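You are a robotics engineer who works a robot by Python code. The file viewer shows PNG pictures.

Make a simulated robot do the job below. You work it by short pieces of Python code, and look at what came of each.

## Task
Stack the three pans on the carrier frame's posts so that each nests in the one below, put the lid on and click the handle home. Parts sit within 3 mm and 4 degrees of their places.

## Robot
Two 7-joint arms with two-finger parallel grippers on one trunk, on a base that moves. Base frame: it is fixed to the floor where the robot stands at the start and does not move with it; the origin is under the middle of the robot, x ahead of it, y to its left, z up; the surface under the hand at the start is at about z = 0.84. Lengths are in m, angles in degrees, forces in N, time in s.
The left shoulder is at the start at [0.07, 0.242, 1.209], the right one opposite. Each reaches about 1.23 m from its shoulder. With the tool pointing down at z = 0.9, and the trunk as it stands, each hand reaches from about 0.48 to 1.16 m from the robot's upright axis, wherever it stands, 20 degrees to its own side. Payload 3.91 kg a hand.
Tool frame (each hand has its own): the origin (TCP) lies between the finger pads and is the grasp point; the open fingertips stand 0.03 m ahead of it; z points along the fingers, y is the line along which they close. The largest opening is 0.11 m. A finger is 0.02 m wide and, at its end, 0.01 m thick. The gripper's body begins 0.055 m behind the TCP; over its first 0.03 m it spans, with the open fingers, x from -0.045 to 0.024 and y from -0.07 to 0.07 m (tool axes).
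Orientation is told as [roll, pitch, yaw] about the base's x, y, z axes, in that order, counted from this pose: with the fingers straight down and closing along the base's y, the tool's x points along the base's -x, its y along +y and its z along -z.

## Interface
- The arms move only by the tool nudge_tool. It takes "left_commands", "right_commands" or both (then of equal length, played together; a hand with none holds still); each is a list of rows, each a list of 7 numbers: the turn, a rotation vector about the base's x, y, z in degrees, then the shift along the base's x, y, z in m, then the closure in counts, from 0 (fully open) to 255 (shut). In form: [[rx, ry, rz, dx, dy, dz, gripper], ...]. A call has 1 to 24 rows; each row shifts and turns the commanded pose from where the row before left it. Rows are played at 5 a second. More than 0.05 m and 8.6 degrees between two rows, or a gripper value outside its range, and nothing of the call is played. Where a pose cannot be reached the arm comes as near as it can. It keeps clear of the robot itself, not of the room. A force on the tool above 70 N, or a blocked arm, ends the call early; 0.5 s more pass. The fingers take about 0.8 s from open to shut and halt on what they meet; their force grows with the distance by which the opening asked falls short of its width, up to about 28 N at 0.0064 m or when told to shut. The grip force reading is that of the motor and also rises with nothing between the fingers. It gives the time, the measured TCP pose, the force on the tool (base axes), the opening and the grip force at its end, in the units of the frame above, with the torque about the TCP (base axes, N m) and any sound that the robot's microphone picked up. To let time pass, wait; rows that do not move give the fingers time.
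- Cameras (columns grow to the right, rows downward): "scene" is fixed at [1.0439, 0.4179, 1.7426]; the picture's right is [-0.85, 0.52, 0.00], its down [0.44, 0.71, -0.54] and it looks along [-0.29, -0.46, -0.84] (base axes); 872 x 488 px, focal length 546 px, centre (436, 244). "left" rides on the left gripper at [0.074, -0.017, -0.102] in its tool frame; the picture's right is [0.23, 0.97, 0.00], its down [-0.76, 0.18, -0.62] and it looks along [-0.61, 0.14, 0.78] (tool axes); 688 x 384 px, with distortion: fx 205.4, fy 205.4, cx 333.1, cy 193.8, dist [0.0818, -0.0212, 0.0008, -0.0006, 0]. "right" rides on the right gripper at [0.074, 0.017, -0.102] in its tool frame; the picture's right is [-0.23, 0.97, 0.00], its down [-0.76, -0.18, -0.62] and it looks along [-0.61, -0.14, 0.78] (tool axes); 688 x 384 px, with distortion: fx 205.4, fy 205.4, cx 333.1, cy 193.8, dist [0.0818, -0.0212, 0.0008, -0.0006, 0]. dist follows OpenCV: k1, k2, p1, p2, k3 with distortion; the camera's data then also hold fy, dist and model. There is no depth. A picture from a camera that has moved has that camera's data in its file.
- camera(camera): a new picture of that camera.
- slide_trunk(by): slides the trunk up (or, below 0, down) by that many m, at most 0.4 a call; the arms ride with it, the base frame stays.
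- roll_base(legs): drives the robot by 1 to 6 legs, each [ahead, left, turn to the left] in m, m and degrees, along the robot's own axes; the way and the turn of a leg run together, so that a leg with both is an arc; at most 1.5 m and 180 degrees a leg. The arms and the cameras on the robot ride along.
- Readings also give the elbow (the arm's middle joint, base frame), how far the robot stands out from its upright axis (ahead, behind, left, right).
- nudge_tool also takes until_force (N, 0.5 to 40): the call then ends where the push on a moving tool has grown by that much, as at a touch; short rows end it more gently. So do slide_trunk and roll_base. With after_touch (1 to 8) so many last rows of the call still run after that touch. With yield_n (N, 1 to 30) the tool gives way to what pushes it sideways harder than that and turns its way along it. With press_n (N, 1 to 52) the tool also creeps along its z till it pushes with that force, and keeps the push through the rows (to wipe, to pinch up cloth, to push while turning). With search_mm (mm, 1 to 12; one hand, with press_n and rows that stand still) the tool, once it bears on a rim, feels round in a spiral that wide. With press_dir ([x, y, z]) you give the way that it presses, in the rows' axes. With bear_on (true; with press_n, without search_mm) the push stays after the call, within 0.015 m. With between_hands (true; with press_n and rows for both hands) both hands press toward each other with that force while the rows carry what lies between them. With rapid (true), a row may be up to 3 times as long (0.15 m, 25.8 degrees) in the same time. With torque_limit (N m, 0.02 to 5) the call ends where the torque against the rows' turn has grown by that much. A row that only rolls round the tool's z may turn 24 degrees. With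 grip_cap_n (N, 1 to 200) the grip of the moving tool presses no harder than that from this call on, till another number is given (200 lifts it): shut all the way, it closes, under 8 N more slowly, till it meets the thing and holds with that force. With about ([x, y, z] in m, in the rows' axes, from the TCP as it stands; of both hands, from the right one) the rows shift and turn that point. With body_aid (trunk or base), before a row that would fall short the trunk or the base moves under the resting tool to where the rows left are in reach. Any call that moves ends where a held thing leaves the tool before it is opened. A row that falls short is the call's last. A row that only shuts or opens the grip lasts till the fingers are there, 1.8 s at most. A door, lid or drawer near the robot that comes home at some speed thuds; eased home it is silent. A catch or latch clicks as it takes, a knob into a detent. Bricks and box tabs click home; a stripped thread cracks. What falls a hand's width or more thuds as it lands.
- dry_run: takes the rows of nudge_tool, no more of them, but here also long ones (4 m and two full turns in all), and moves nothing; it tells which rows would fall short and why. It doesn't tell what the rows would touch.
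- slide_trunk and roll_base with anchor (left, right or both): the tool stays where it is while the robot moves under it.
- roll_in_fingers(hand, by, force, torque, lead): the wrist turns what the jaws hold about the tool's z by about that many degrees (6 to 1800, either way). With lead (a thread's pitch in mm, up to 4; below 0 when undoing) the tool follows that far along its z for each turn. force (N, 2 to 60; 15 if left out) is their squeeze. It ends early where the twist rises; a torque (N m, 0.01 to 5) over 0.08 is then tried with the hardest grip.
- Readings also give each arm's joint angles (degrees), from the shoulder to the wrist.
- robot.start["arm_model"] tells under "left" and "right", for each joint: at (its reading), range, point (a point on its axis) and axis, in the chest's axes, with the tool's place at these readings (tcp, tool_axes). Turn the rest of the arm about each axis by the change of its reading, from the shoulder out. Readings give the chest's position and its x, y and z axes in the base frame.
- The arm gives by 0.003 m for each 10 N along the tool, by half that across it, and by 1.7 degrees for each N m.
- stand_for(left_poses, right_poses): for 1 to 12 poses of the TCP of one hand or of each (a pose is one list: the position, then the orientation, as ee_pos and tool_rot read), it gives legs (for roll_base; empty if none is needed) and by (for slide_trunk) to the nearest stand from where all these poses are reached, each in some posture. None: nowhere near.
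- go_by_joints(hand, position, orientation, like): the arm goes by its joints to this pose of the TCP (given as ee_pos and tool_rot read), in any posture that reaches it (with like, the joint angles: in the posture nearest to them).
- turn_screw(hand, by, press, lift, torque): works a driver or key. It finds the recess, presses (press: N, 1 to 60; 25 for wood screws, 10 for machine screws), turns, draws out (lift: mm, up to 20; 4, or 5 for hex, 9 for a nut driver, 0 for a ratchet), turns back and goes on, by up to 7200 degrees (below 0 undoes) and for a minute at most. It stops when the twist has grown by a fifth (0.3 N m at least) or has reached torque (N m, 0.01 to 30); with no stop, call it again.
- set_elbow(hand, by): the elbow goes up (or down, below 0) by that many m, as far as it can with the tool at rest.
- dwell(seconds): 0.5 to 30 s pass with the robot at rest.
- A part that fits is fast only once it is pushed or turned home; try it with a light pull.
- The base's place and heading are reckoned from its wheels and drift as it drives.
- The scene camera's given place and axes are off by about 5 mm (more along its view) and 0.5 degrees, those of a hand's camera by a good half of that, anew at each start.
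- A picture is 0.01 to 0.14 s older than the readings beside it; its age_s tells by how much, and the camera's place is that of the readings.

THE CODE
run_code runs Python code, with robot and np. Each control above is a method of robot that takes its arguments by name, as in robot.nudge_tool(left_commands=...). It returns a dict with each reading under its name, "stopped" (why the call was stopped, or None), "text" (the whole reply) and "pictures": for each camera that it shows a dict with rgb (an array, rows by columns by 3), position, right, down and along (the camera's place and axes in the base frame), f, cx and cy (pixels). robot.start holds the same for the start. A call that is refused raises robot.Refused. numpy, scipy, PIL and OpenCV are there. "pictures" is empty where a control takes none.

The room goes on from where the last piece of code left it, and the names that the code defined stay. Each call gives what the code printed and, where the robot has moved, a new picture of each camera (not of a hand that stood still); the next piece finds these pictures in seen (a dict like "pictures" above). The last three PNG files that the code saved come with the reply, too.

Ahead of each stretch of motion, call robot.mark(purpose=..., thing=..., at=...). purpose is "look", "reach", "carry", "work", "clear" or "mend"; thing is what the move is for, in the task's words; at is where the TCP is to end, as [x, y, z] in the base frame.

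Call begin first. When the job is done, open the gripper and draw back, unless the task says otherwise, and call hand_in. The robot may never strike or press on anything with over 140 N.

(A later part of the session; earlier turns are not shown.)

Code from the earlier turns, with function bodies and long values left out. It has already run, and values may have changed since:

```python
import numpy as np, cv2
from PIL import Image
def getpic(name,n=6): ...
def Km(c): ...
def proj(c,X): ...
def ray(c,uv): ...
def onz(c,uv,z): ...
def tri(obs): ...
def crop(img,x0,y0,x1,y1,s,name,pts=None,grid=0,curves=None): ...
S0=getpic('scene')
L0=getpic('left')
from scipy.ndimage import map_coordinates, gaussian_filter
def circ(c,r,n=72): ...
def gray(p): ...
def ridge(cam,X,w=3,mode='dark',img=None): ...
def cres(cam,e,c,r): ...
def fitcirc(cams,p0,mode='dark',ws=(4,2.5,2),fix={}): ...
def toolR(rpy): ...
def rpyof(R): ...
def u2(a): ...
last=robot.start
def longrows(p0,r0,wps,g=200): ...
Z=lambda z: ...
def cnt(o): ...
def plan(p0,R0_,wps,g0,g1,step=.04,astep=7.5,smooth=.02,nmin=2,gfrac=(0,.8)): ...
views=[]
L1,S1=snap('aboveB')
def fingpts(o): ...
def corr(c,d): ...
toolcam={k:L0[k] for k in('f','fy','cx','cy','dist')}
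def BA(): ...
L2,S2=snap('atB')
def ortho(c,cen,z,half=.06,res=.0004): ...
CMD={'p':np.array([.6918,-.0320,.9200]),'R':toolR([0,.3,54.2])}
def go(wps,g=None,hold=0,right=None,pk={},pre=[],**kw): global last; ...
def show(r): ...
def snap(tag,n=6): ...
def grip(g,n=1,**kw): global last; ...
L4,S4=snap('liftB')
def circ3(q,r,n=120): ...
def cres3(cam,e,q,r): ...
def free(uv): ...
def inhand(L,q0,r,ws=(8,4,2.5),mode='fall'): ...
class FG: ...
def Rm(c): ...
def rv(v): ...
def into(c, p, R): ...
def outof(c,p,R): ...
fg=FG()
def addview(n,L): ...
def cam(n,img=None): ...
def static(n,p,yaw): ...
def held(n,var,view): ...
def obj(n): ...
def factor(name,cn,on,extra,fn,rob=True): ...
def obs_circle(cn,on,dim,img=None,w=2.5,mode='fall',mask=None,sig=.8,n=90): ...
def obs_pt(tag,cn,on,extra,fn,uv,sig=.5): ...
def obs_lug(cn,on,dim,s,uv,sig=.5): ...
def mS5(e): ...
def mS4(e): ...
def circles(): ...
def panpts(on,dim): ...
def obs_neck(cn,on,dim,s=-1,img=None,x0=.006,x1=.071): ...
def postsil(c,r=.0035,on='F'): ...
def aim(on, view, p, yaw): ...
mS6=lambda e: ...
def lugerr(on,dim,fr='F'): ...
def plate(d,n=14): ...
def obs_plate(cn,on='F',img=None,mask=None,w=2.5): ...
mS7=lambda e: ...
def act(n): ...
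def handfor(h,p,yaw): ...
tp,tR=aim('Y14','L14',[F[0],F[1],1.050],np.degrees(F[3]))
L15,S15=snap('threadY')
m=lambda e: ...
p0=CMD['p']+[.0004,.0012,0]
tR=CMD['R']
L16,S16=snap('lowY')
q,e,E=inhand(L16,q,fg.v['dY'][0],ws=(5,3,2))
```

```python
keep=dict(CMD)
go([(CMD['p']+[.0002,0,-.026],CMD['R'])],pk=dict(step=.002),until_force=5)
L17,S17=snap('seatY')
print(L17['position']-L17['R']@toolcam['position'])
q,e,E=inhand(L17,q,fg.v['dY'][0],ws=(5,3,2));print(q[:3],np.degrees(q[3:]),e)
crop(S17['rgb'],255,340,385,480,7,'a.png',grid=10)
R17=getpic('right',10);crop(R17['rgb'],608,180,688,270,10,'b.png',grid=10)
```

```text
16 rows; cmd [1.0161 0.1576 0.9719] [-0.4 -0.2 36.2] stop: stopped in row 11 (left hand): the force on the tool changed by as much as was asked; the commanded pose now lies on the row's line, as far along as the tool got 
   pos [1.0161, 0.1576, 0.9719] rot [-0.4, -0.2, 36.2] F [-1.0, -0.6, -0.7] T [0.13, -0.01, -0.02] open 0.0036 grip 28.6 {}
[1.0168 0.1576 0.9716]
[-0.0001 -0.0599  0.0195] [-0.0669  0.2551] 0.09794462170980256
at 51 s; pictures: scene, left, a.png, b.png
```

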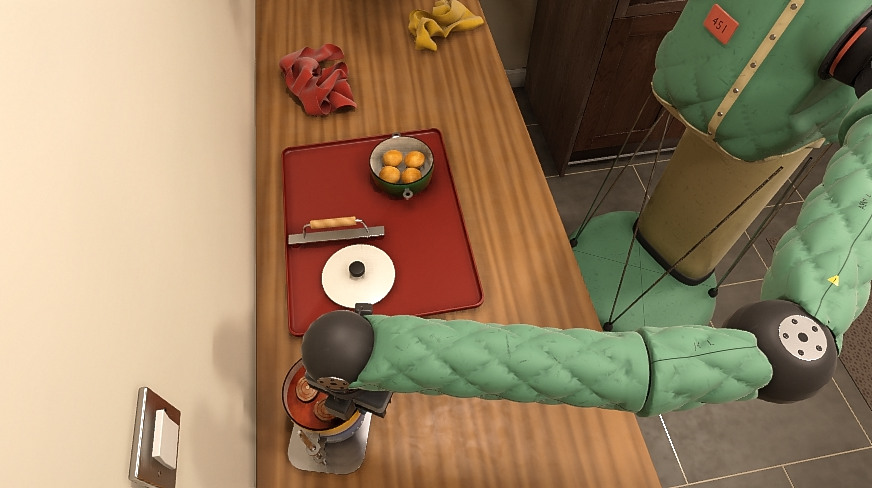

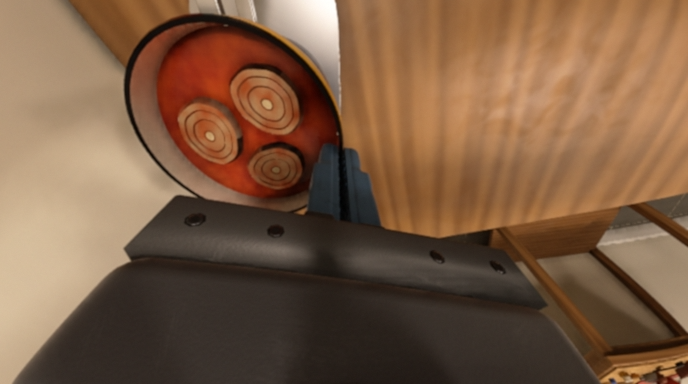

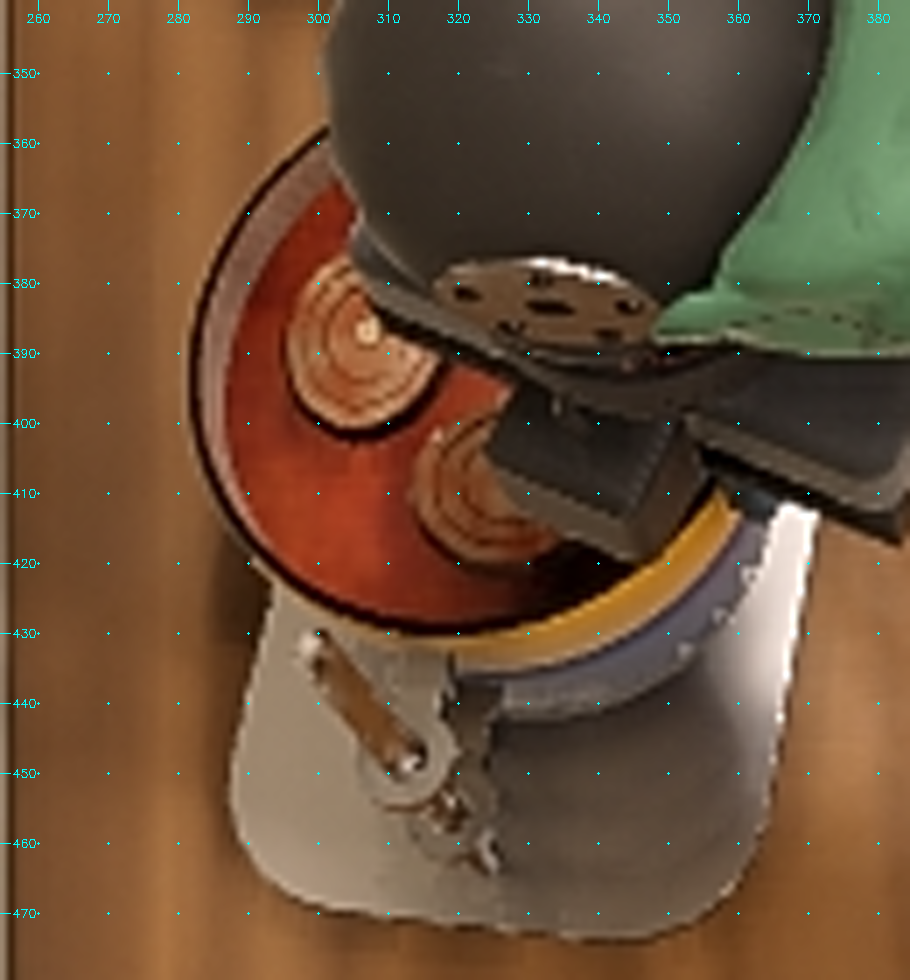

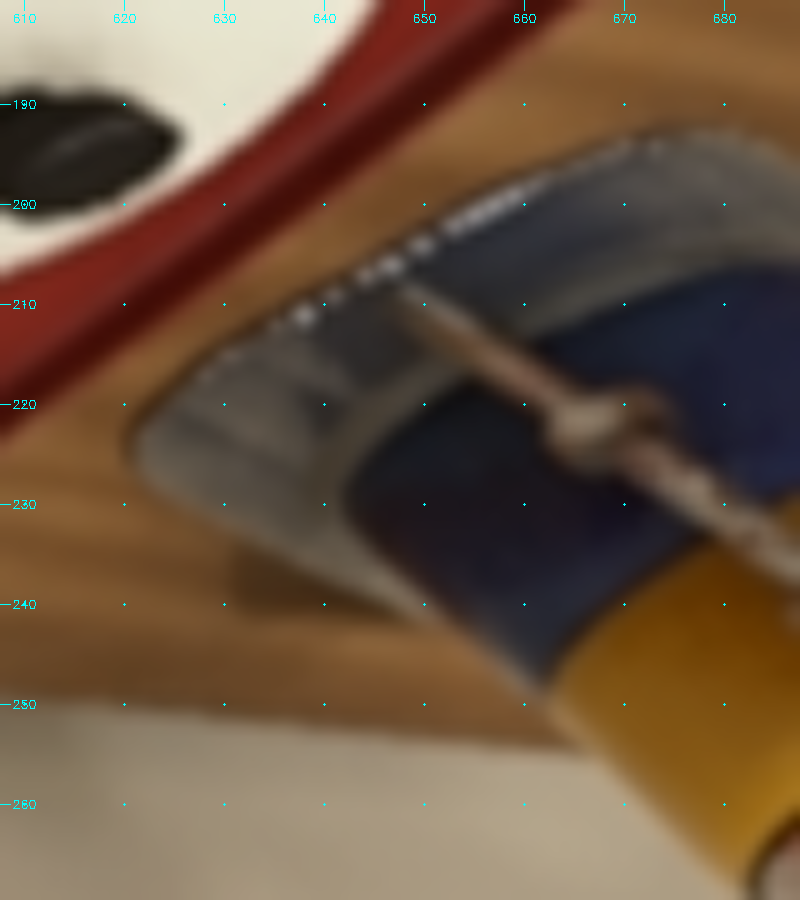

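```python
CMD['p']=np.array([keep['p'][0],keep['p'][1],.9720]);CMD['R']=keep['R']
Gp=fg.v['G'];gG=np.r_[Gp[:2],0]+(fg.v['dG'][0]+.0011)*u2(144);print(Gp,fg.v['dG'])
robot.mark(purpose='clear',thing='yellow pan (middle size)',at=[.99,.14,1.085])
go([(CMD['p']+Z(.06),CMD['R']),([.99,.14,1.085],[0,0,38])],g=cnt(.022),pre=[[0,0,0,0,0,0,cnt(.022)]])
L18,S18=snap('afterY');addview('L18',L18);static('Ys',[*fg.v['F'][:2],.952],52.3)
for i in range(2):
    obs_circle('L18','Ys','dY',mask=lambda e:(e[:,0]<290)|(e[:,1]<136),w=3);obs_circle('S','Ys','dY',S18,mask=lambda e:e[:,1]>372);obs_plate('L18',mask=lambda e:(e[:,1]<16)|((e[:,0]>315)&(e[:,1]<75)));fg.solve()
print(fg.v['Ys'],fg.v['Bs'],fg.v['F']);act('L18')
crop(L18['rgb'],170,0,400,220,5,'b.png',pts=proj(cam('L18'),panpts('Ys','dY')),grid=10)
assert abs(fg.v['Ys'][2]-.9515)<.003
robot.mark(purpose='reach',thing='green pan (largest)',at=list(map(float,gG+Z(.911))))
go([([.82,-.06,1.085],[0,0,47]),(gG+Z(1.0),[0,0,54.2]),(gG+Z(.945),[0,0,54.2])])
L19,S19=snap('aboveG');addview('L19',L19)
for w in(4,3):obs_circle('L19','G','dG',w=w);fg.solve()
act('L19');print(fg.v['G'],fg.v['dG'])
crop(L19['rgb'],120,0,400,220,4,'a.png',pts=proj(cam('L19'),panpts('G','dG')),grid=10)
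```

```text
[ 0.7048 -0.2723  0.8927  1.2067] [0.0653 0.0128]
7 rows; cmd [0.99  0.14  1.085] [ 0.  0. 38.] stop: None 
   pos [0.9896, 0.1391, 1.0845] rot [0.2, -0.2, 37.6] F [-0.4, -0.8, 0.3] T [-0.01, -0.01, 0.01] open 0.0225 grip 0.1 {}
[1.0524 0.1082 0.9524 0.9128] [1.0519 0.1086 0.9014 0.9128] [1.0527 0.109  1.0274 0.9145]
L18 actual [0.9886 0.1398 1.0846] [ 0.23 -0.2  37.59] act-cmd mm [-1.4 -0.2 -0.4] [ 0.23 -0.2  -0.41]
17 rows; cmd [ 0.6511 -0.2332  0.945 ] [ 0.   0.  54.2] stop: None 
   pos [0.6493, -0.2344, 0.9456] rot [0.2, -0.4, 53.9] F [0.1, -0.9, -0.8] T [0.0, 0.01, -0.01] open 0.0225 grip 0.2 {}
L19 actual [ 0.6496 -0.2346  0.945 ] [ 0.27 -0.39 53.95] act-cmd mm [-1.5 -1.4  0. ] [ 0.27 -0.39 -0.25]
[ 0.7048 -0.2722  0.8926  1.2066] [0.0654 0.0128]
at 57 s; pictures: scene, left, b.png, a.png
```

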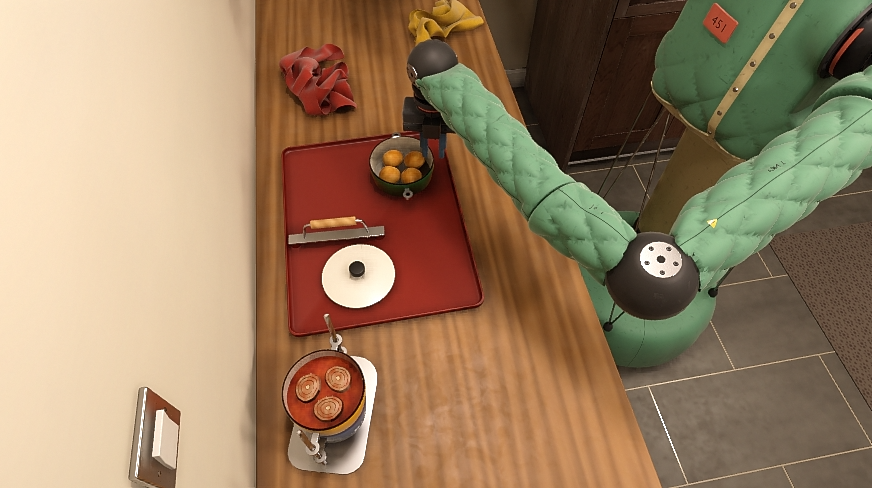

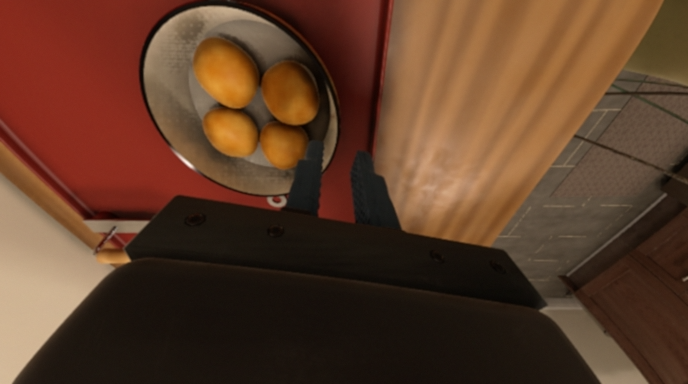

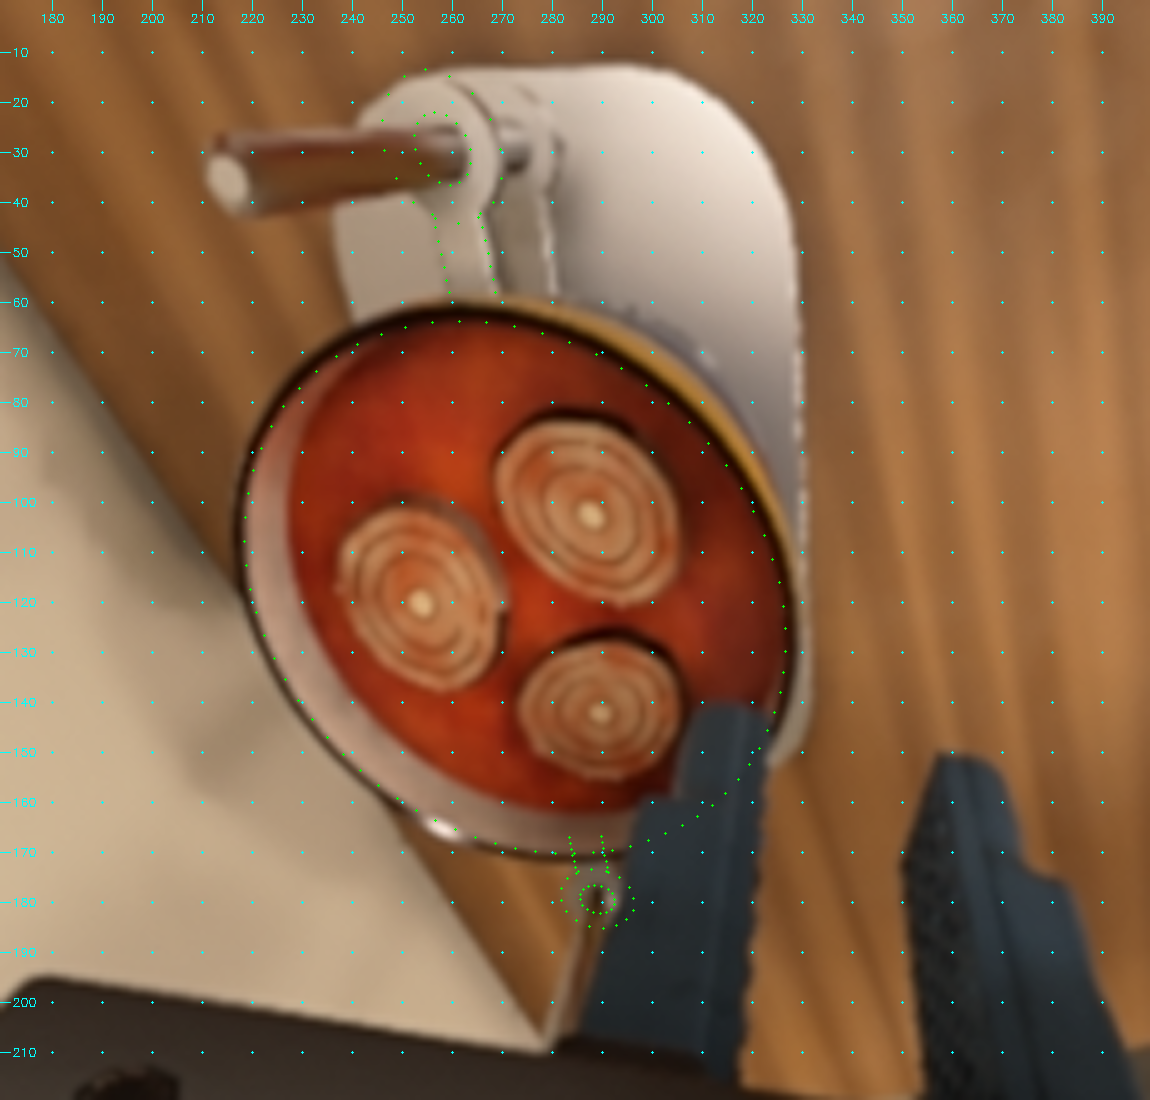

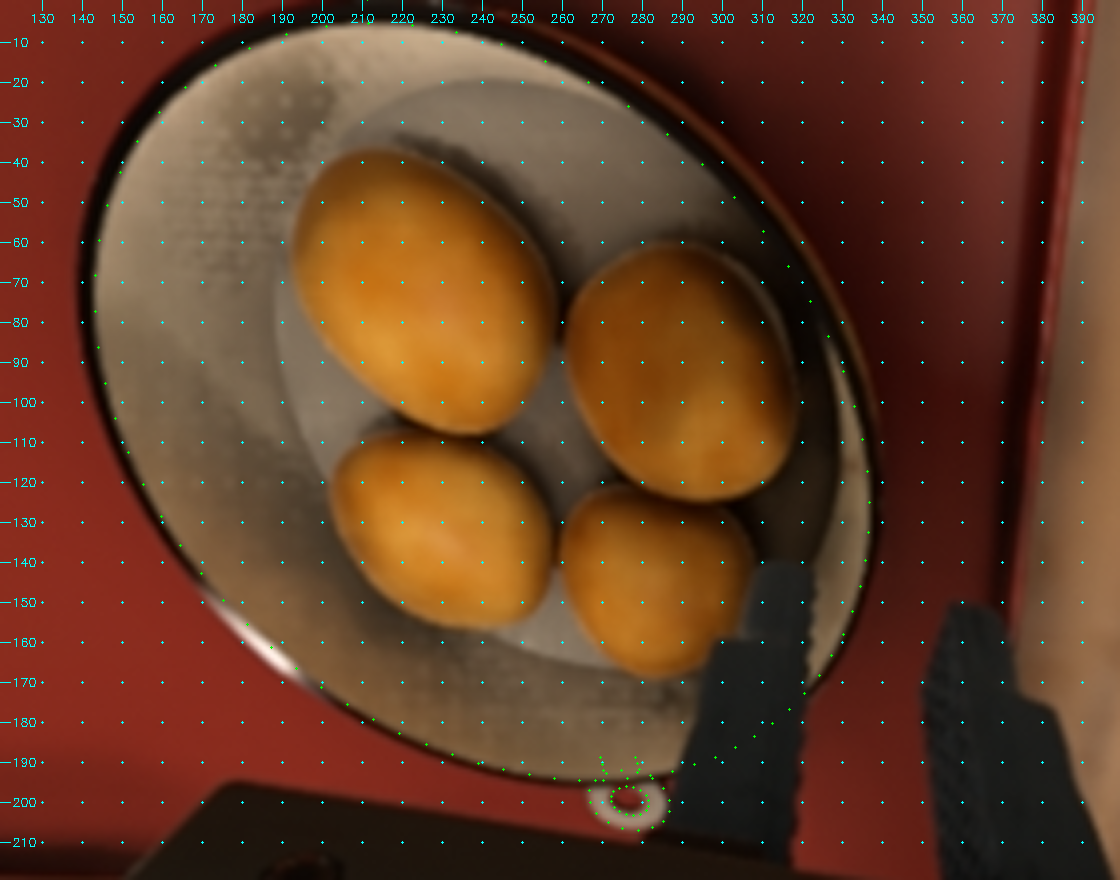

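```python
obs_lug('L19','G','dG',1,(276.6,199.6),.5);obs_pt('flat','L18','F',['sp','tip'],lambda sp,t:[-sp[0],0,t[0]],(215.1,35.3),.5);fg.solve()
Gp=fg.v['G'];gG=np.r_[Gp[:2],0]+(fg.v['dG'][0]+.0011)*u2(144)
p,R=act('L19');tp=CMD['p']+(gG+Z(Gp[2]+.03-.0118))-p-[.0007,.0007,0];print(Gp,gG,tp)
keep={'p':tp,'R':CMD['R']}
go([(tp,CMD['R'])],pk=dict(step=.004),until_force=3)
L20,S20=snap('atG')
TC=cam('T')
q,e,E=inhand(L20,[0,-.0665,.018,0,0],fg.v['dG'][0],ws=(6,3,2));print(q[:3],np.degrees(q[3:]),e)
assert e<.2 and .015<q[2]<.0205
CMD['p']=keep['p']+Z(.0006 if last['stopped'] else 0);CMD['R']=keep['R']
go([(CMD['p']+CMD['R']@[q[0],q[1]+.0665,0],CMD['R'])],g=255,hold=3,pk=dict(gfrac=(0,.5)))
L21,S21=snap('gripG')
q,e,E=inhand(L21,q,fg.v['dG'][0],ws=(5,3,2));print(q[:3],np.degrees(q[3:]),e)
crop(L21['rgb'],60,0,400,220,4,'a.png',pts=proj(TC,circ3(q,fg.v['dG'][0])),grid=10)
```

```text
L19 actual [ 0.6496 -0.2346  0.9451] [ 0.28 -0.39 53.96] act-cmd mm [-1.5 -1.4  0.1] [ 0.28 -0.39 -0.24]
[ 0.7048 -0.2722  0.8926  1.2052] [ 0.651  -0.2332  0.    ] [ 0.6519 -0.2325  0.9107]
11 rows; cmd [ 0.6509 -0.2329  0.9115] [ 0.3 -0.2 54.1] stop: stopped in row 11 (left hand): the force on the tool changed by as much as was asked; the commanded pose now lies on the row's line, as far along as the tool got 
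   pos [0.6509, -0.2329, 0.9115] rot [0.3, -0.2, 54.1] F [-0.2, -0.7, 0.4] T [-0.03, 0.04, 0.01] open 0.0225 grip 0.0 {}
[ 0.0011 -0.066   0.0198] [0.5955 0.4555] 0.09785654714658529
5 rows; cmd [ 0.6508 -0.2331  0.9113] [ 0.   0.  54.2] stop: None 
   pos [0.6514, -0.233, 0.9117] rot [0.3, -0.3, 53.8] F [1.0, -0.1, 1.2] T [-0.07, -0.1, -0.03] open 0.0034 grip 27.9 {'left_mean force': [0.72, -0.56, 1.79], 'right_mean force': [-0.28, 0.04, -0.32]}
[-0.0005 -0.0661  0.0198] [0.3821 0.3143] 0.09471278077472271
at 61 s; pictures: scene, left, a.png
```

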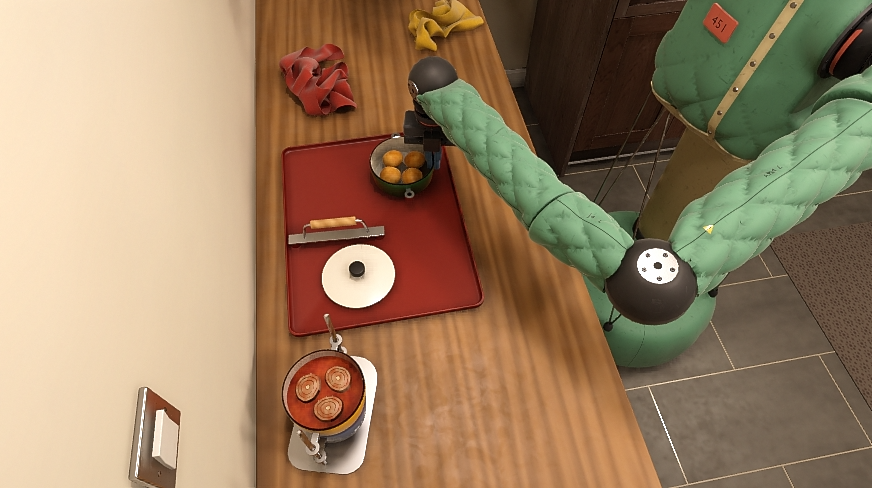

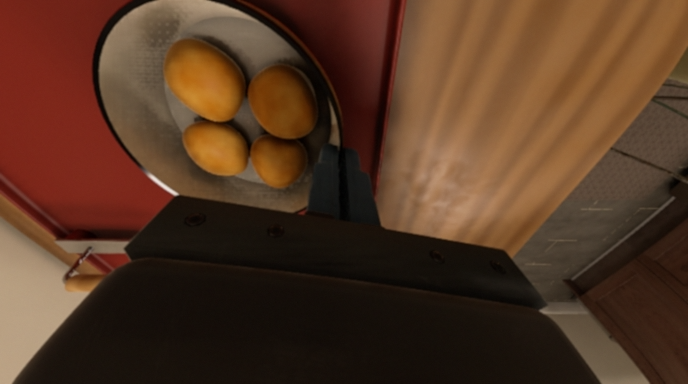

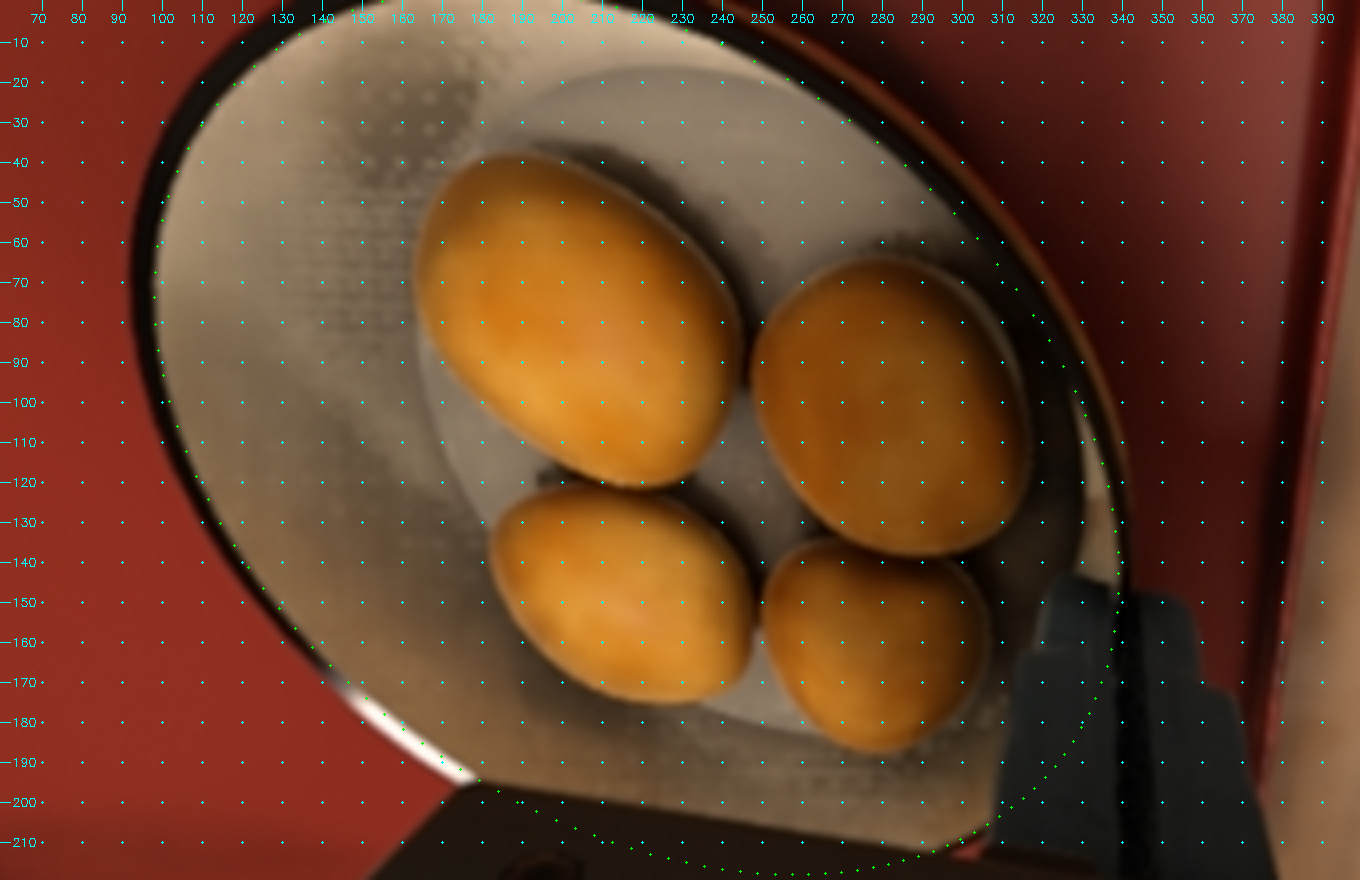

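```python
addview('L21',L21);fg.var('hG0',np.r_[q,np.radians(16.3)],[.01]*3+[.1]*3);held('G21','hG0','L21')
addview('L20',L20)
for w in(4,3):obs_circle('L20','G','dG',w=w);obs_circle('L21','G21','dG',w=w);fg.solve()
# yaw change from the potatoes
def polar(cn,on,z):
    c=into(cam(cn),*obj(on));a=np.radians(np.arange(0,360,.25));r=np.arange(.012,.042,.0005);A,Rr=np.meshgrid(a,r)
    uv=proj(c,np.c_[(Rr*np.cos(A)).ravel(),(Rr*np.sin(A)).ravel(),np.full(A.size,z)]).astype(np.float32).reshape(*A.shape,2)
    im=c['f32'];s=((im[...,0]-im[...,2])/(im[...,0]+im[...,2]+1)).astype(np.float32)
    return np.gradient(gaussian_filter(cv2.remap(s,uv[...,0],uv[...,1],cv2.INTER_LINEAR),(1,4)),axis=1)
def dyaw(a,b):
    k=np.arange(-16,17);s=np.array([(a*np.roll(b,-i,1)).sum() for i in k]);i=s.argmax();return .25*(k[i]+.5*(s[i-1]-s[i+1])/(s[i-1]-2*s[i]+s[i+1]))
ref=polar('L20','G',-.028)
d=dyaw(ref,polar('L21','G21',-.028));print('in-hand yaw',np.degrees(fg.v['hG0'][5])+d);yG=np.degrees(fg.v['hG0'][5])+d
crop(S21['rgb'],360,120,450,210,10,'a.png',pts=proj(cam('S'),panpts('G21','dG')),grid=10)
```

```text
in-hand yaw 16.59139627025181
at 61 s; pictures: a.png
```

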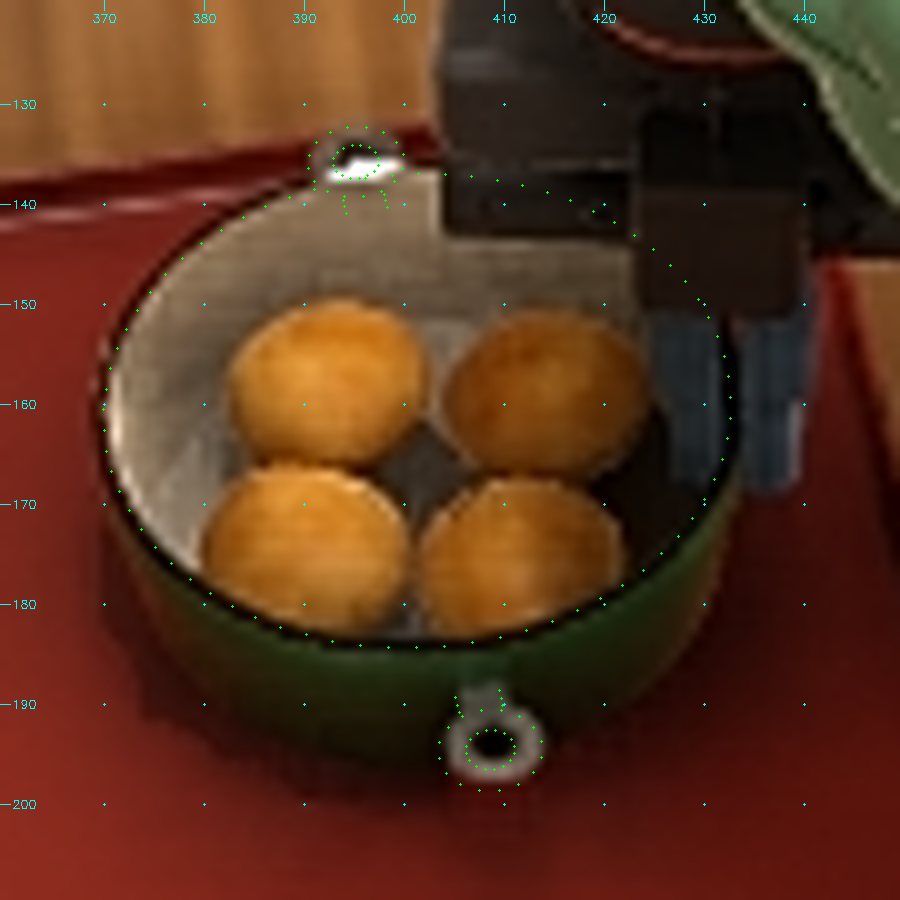

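```python
F=fg.v['F'];hG=np.r_[q[:3]+[0,-.0002,.0008],-.005,.004,np.radians(yG)]
tp,tR=handfor(hG,[F[0],F[1],1.055],np.degrees(F[3]));tp=tp-[.0025,.0013,.0012];tR=rv(np.radians([0,.3,.15]))@tR;print(tp,rpyof(tR))
W=[(CMD['p']+Z(.08),CMD['R']),([.84,-.04,1.125],[0,0,46]),([tp[0],tp[1],1.125],tR),(tp,tR)]
d=robot.dry_run(left_commands=plan(CMD['p'],CMD['R'],W,255,255,step=.036,smooth=.015));print(d['text'])
assert 'every row' in d['text']
robot.mark(purpose='carry',thing='green pan (largest)',at=[float(tp[0]),float(tp[1]),1.019])
go(W,pk=dict(step=.036,smooth=.015))
L22,S22=snap('hoverG')
q,e,E=inhand(L22,q,fg.v['dG'][0],ws=(5,3,2));print(q[:3],np.degrees(q[3:]),e)
addview('L22',L22);fg.var('hG',np.r_[q,np.radians(yG)],[.01]*3+[.1]*3);held('G22','hG','L22')
obs_circle('L22','G22','dG',w=3);fg.solve()
print('dyaw',dyaw(ref,polar('L22','G22',-.028)))
crop(S22['rgb'],250,320,365,445,9,'a.png',pts=proj(cam('S'),panpts('G22','dG')),grid=10)
crop(S22['rgb'],278,410,318,445,24,'b.png',grid=5)
```

```text
[1.0109 0.1612 1.074 ] [-0.1107  0.0139 35.9479]
every row is in reach
22 rows; cmd [1.0109 0.1612 1.074 ] [-0.11  0.01 35.95] stop: None 
   pos [1.009, 0.1626, 1.0728] rot [0.1, -0.3, 35.9] F [0.0, -0.3, -3.7] T [0.18, 0.09, -0.02] open 0.0034 grip 27.3 {}
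[-0.0008 -0.0663  0.0207] [-0.5237  0.3014] 0.1059824276317911
dyaw 0.39295644313097
at 66 s; pictures: scene, left, a.png, b.png
```

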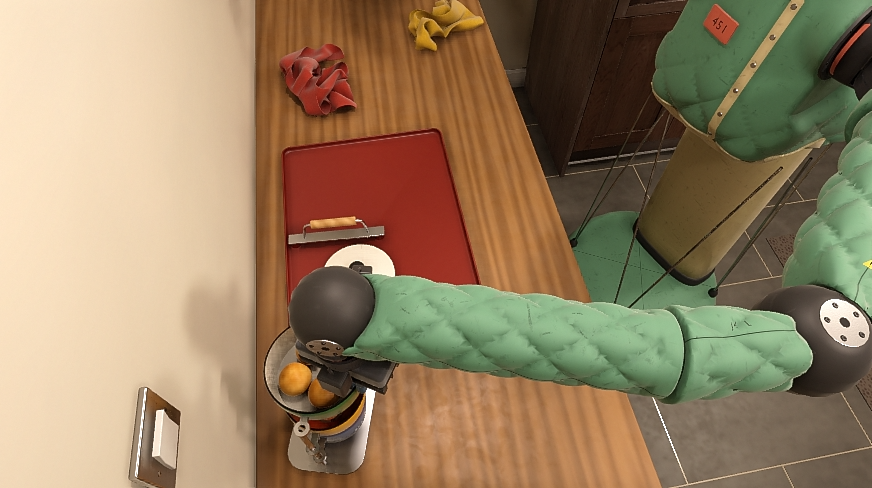

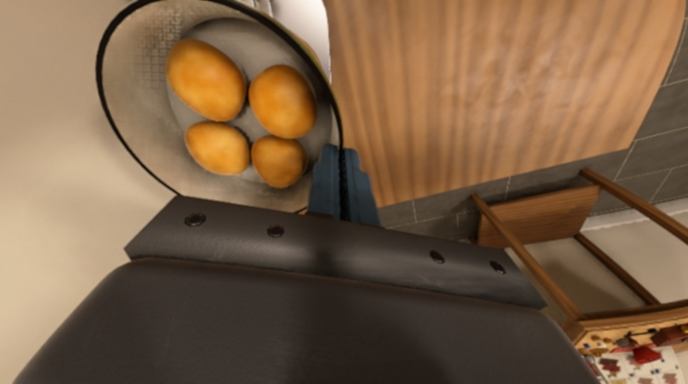

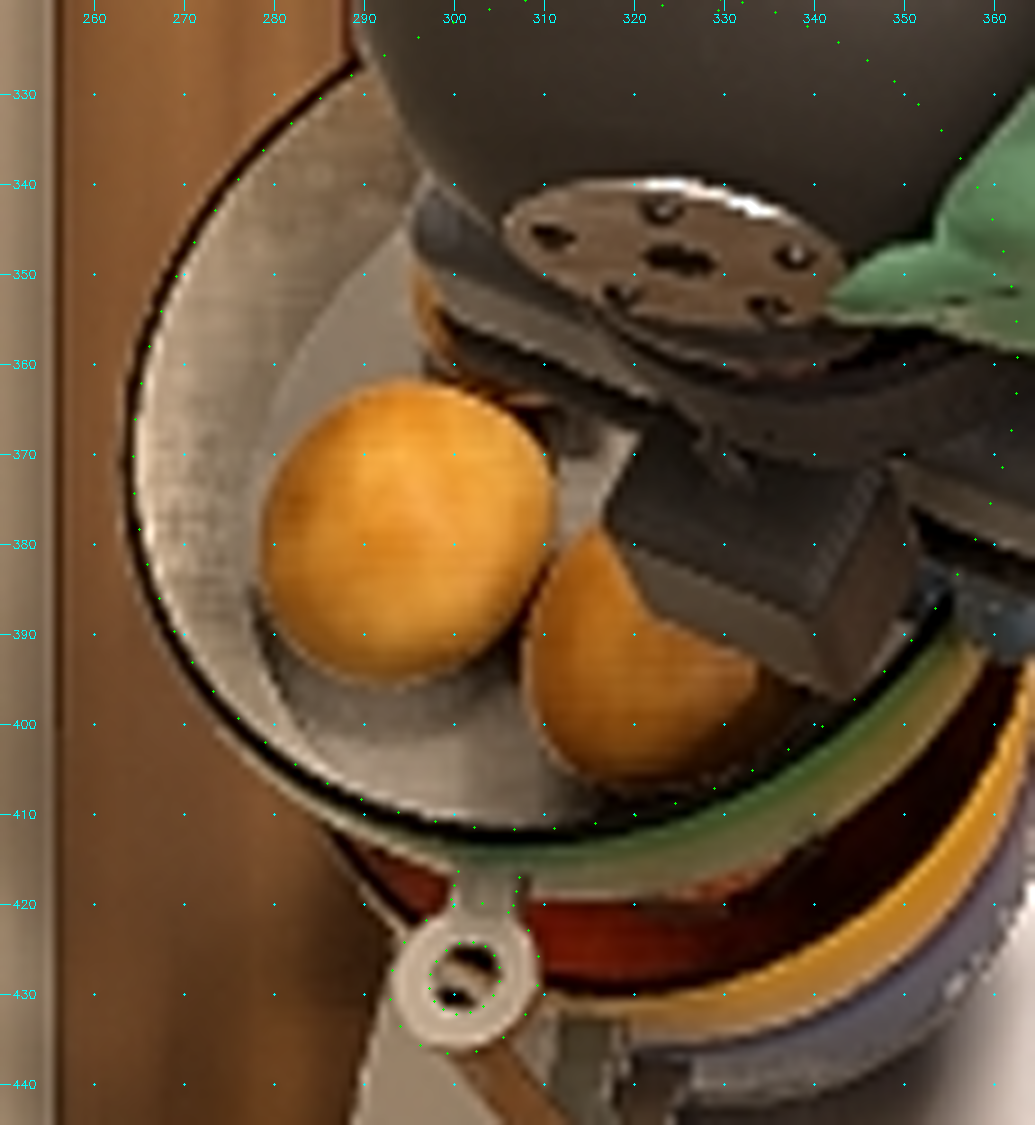

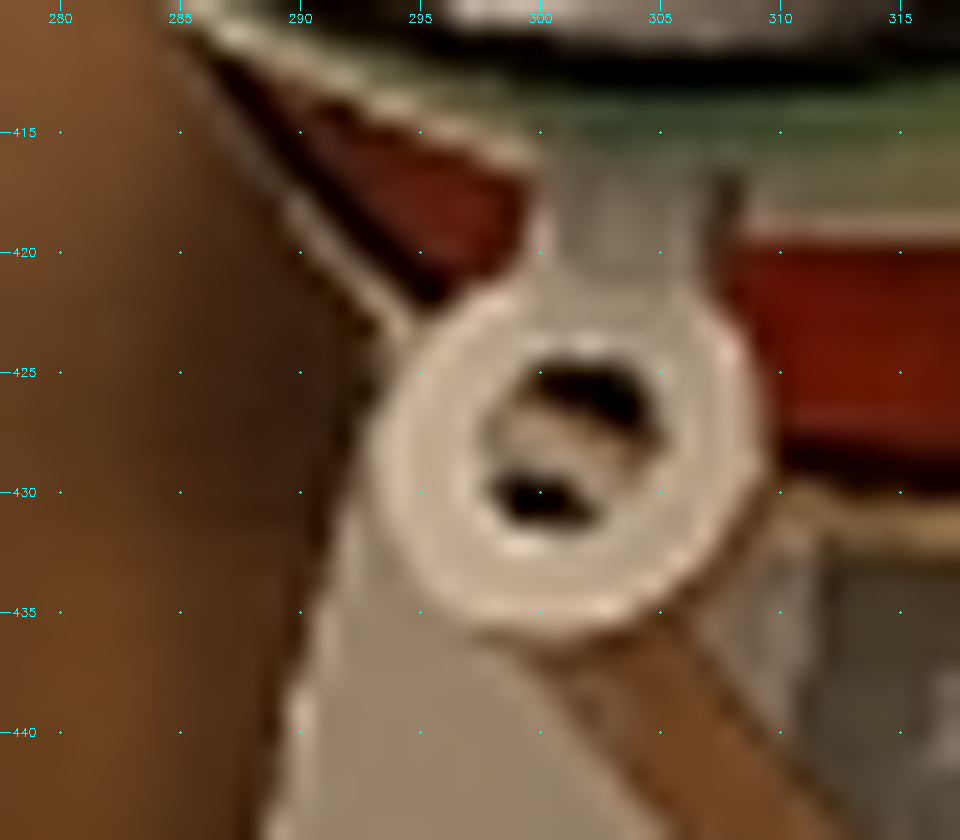

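```python
obs_lug('S','G22','dG',1,(301.1,428.1),.3)
fg.add('yawG',['hG'],lambda h:[(np.degrees(h[5])-(yG+.39))/.3])
m=lambda e:((e[:,0]<283)&(e[:,1]>330))|((e[:,1]>390)&(e[:,0]<312))
for i in range(2):
    obs_circle('L22','G22','dG',w=3);obs_circle('S','G22','dG',S22,mask=m);obs_plate('L22',mask=lambda e:((e[:,0]>320)&(e[:,1]<50)));fg.solve()
lugerr('G22','dG');print(np.degrees(fg.v['hG'][3:]));act('L22')
F=fg.v['F'];tp,tR=aim('G22','L22',[F[0],F[1],1.0500],np.degrees(F[3]));print(tp,rpyof(tR),CMD['p'])
tp[0]-=.0007
go([(tp,tR)],pk=dict(step=.004),until_force=4,hold=2)
L23,S23=snap('hoverG2');addview('L23',L23);held('G23','hG','L23')
for i in range(2):
    obs_circle('S','G23','dG',S23,mask=m);obs_plate('L23',mask=lambda e:((e[:,0]>320)&(e[:,1]<50)));fg.solve()
lugerr('G23','dG');act('L23')
crop(S23['rgb'],278,410,318,445,24,'b.png',grid=5,pts=proj(cam('S'),panpts('G23','dG')))
```

```text
lug-post mm [-5.23  0.48 11.6  -5.69  0.83 12.35] sd [0.48 0.52 1.32 0.4  0.49 1.21]
[-0.5698  0.2093 16.7391]
L22 actual [1.0078 0.1628 1.0731] [ 0.09 -0.28 35.85] act-cmd mm [-3.1  1.5 -0.9] [ 0.2 -0.3 -0.1]
[1.0163 0.1611 1.0709] [-0.7663  0.0894 35.7461] [1.0109 0.1612 1.074 ]
5 rows; cmd [1.0156 0.1611 1.0709] [-0.77  0.09 35.75] stop: None 
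   pos [1.0152, 0.1617, 1.0704] rot [-0.7, 0.1, 35.5] F [0.6, 0.0, -4.1] T [0.16, 0.12, 0.02] open 0.0034 grip 28.7 {'left_mean force': [0.06, 0.43, -3.36], 'right_mean force': [-0.32, 0.53, 0.07]}
lug-post mm [ 0.52 -0.53 10.81  0.86 -0.79  9.99] sd [0.46 0.52 1.3  0.45 0.53 1.21]
L23 actual [1.0143 0.1621 1.0706] [-0.64  0.05 35.51] act-cmd mm [-1.3  1.  -0.3] [ 0.12 -0.04 -0.23]
at 67 s; pictures: scene, left, b.png
```

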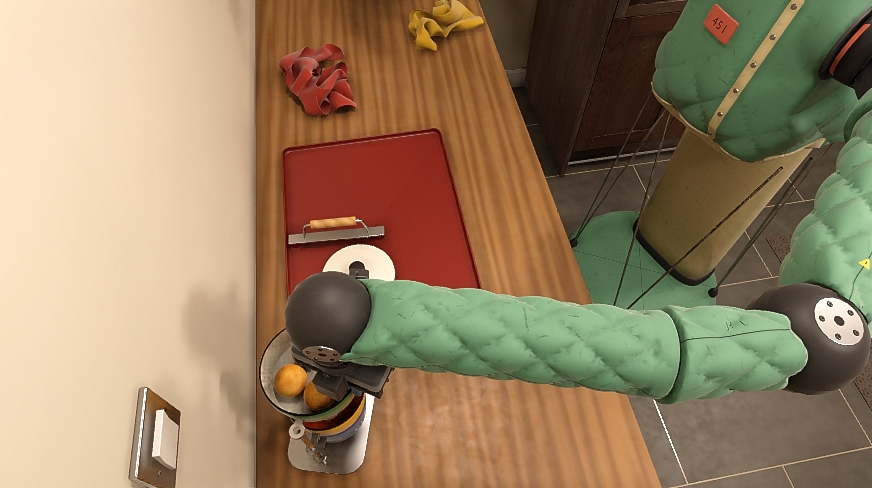

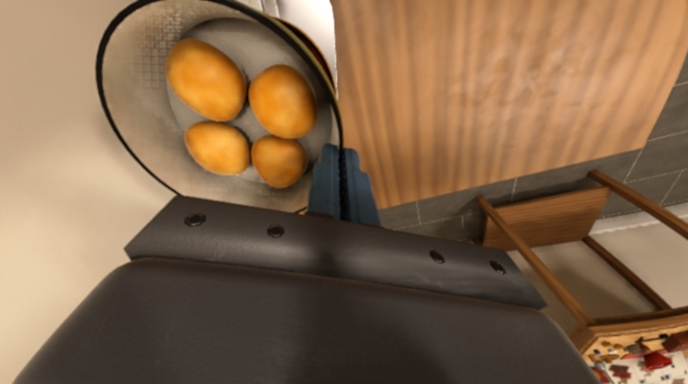

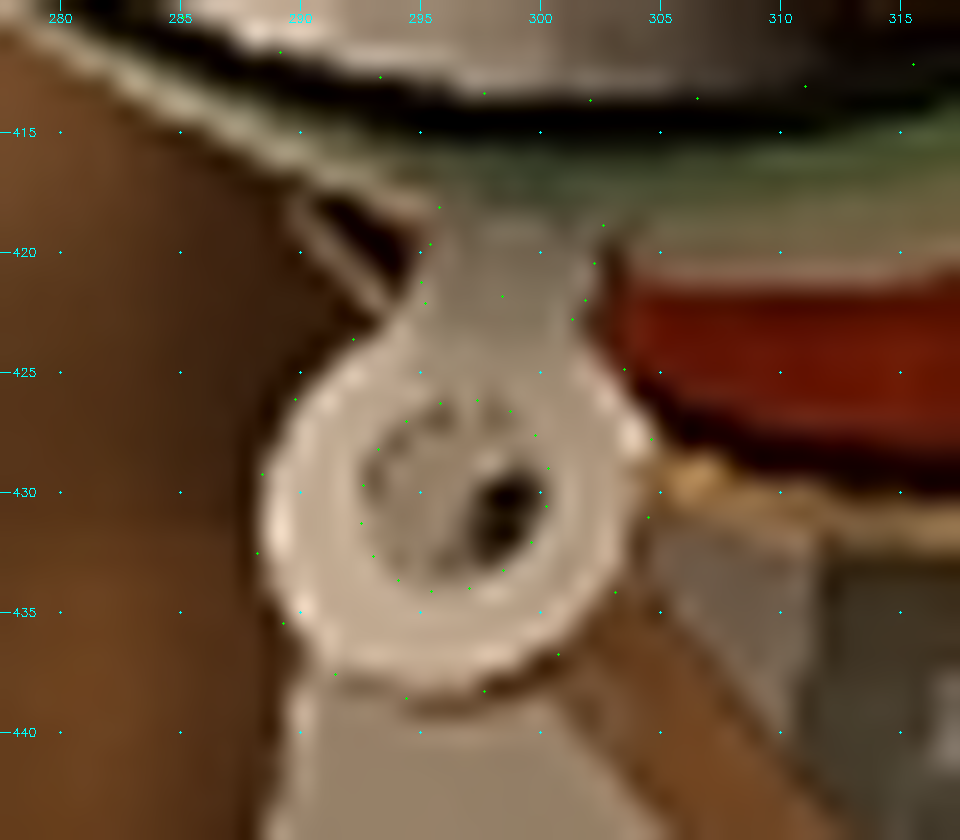

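```python
p0=CMD['p']+[-.001,.0006,0];tR=rv(np.radians([0,0,.15]))@CMD['R']
go([(p0-Z(.002),tR),(p0-Z(.036),tR)],pk=dict(step=.004,smooth=0),until_force=5,hold=3)
L24,S24=snap('threadG')
if not last['stopped']:
    f=np.array(last['left_mean force'][:2]);n=np.linalg.norm(f)
    if n>.9: p0[:2]+=f/n*min(.0012,.0006+n*.0002)
    keep={'p':p0.copy(),'R':tR}
    go([([p0[0],p0[1],1.031],tR),([p0[0],p0[1],1.010],tR)],pk=dict(step=.002,smooth=0),until_force=5)
    L25,S25=snap('seatG');print(L25['position']-L25['R']@toolcam['position'])
q,e,E=inhand(views[-1],q,fg.v['dG'][0],ws=(5,3,2));print(q[:3],np.degrees(q[3:]),e)
crop(views[-1]['S']['rgb'],255,330,385,480,7,'a.png',grid=10)
```

```text
15 rows; cmd [1.0146 0.1617 1.0349] [-0.77  0.09 35.9 ] stop: None 
   pos [1.0149, 0.1621, 1.0344] rot [-0.7, 0.1, 35.5] F [0.0, 0.1, -2.9] T [0.17, 0.11, 0.02] open 0.0034 grip 27.2 {'left_mean force': [0.11, -0.02, -3.32], 'right_mean force': [0.5, 0.21, -0.1]}
15 rows; cmd [1.0127 0.1624 1.0185] [-0.7  0.  35.5] stop: stopped in row 13 (left hand): the force on the tool changed by as much as was asked; the commanded pose now lies on the row's line, as far along as the tool got 
   pos [1.0127, 0.1624, 1.0185] rot [-0.7, 0.0, 35.5] F [0.1, 0.5, -0.7] T [0.17, 0.03, 0.03] open 0.0034 grip 28.7 {}
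[1.0139 0.1621 1.0185]
[-0.0008 -0.0662  0.0205] [-0.3974  0.2599] 0.09777535428050549
at 73 s; pictures: scene, left, a.png
```

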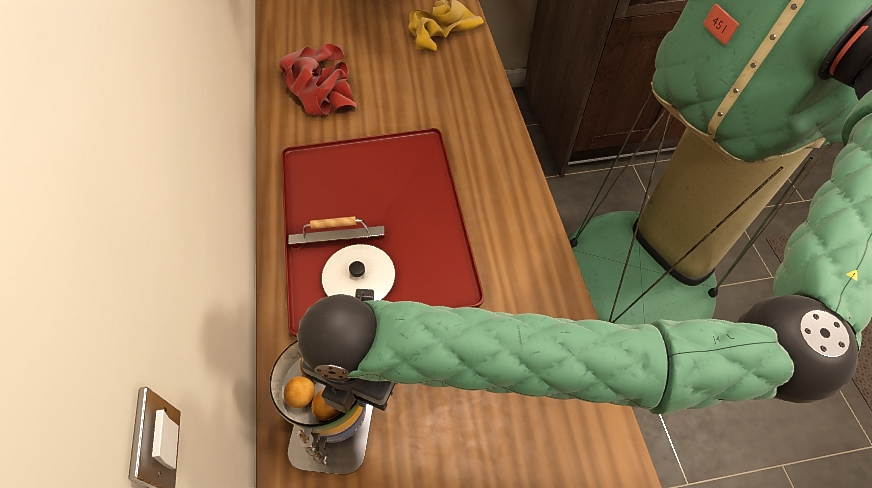

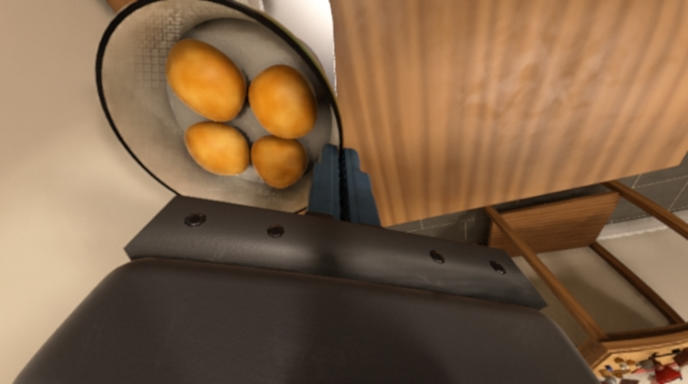

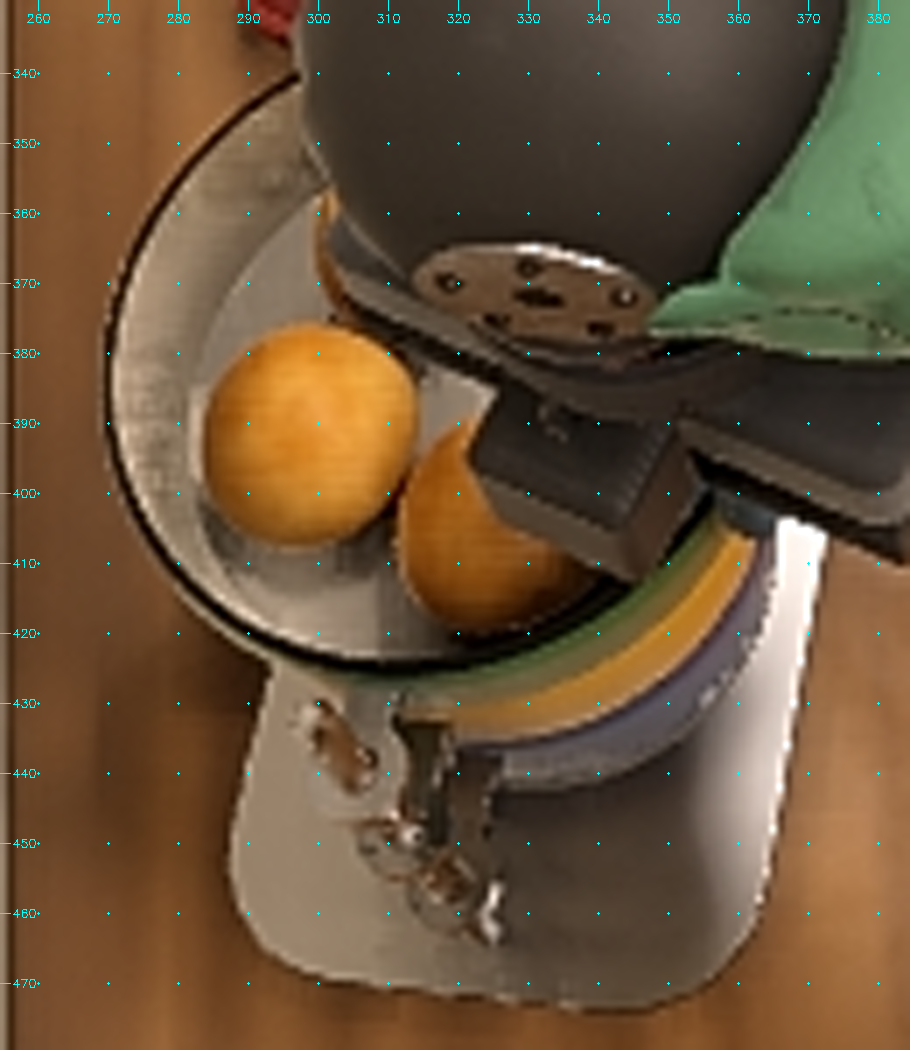

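```python
l=fg.v['lid'];print(l,fg.v['dlid'],fg.v['bar'],fg.v['dbar'])
K=np.vstack([circ([l[0],l[1],.8755],.013,30),circ([l[0],l[1],.864],.0145,30)])
crop(L2['rgb'],10,120,130,200,6,'a.png',pts=proj(cam('L2'),K));crop(L4['rgb'],50,100,170,180,6,'b.png',pts=proj(cam('L4'),K))
Image.fromarray(np.hstack([np.array(Image.open(k+'.png')) for k in 'ab'])).save('b.png')
pb,Rb=obj('bar')
def woodpts(h=.038,r=.009,hl=.042):
    a=np.linspace(0,2*np.pi,24,endpoint=False)
    return np.vstack([np.c_[np.full(24,s*hl),r*np.cos(a),h+r*np.sin(a)] for s in(-1,1)]+[circ([s*.083,0,-.018],.0105,24) for s in(-1,1)])
X=pb+woodpts()@Rb.T
br=lambda L:np.clip((L['f32']/255)**.6*255,0,255).astype(np.uint8)
crop(br(L1),0,0,180,60,7,'a.png',pts=proj(cam('L1'),X));crop(br(S0),270,200,450,260,7,'c.png',pts=proj(cam('S'),X));crop(br(L0),60,135,240,215,7,'d.png',pts=proj(cam('L0'),X));crop(br(L21),0,225,180,300,7,'e.png',pts=proj(cam('L21'),X))
im=np.vstack([np.array(Image.open(k+'.png')) for k in 'acde']);import os
for k in 'acde':os.remove(k+'.png')
Image.fromarray(im).save('a.png')
```

```text
[ 0.9015 -0.0967  0.8495  0.    ] [0.0695] [ 0.8981 -0.1949  0.8589 -0.4355] [0.0938 0.0109]
at 73 s; pictures: b.png, a.png
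```

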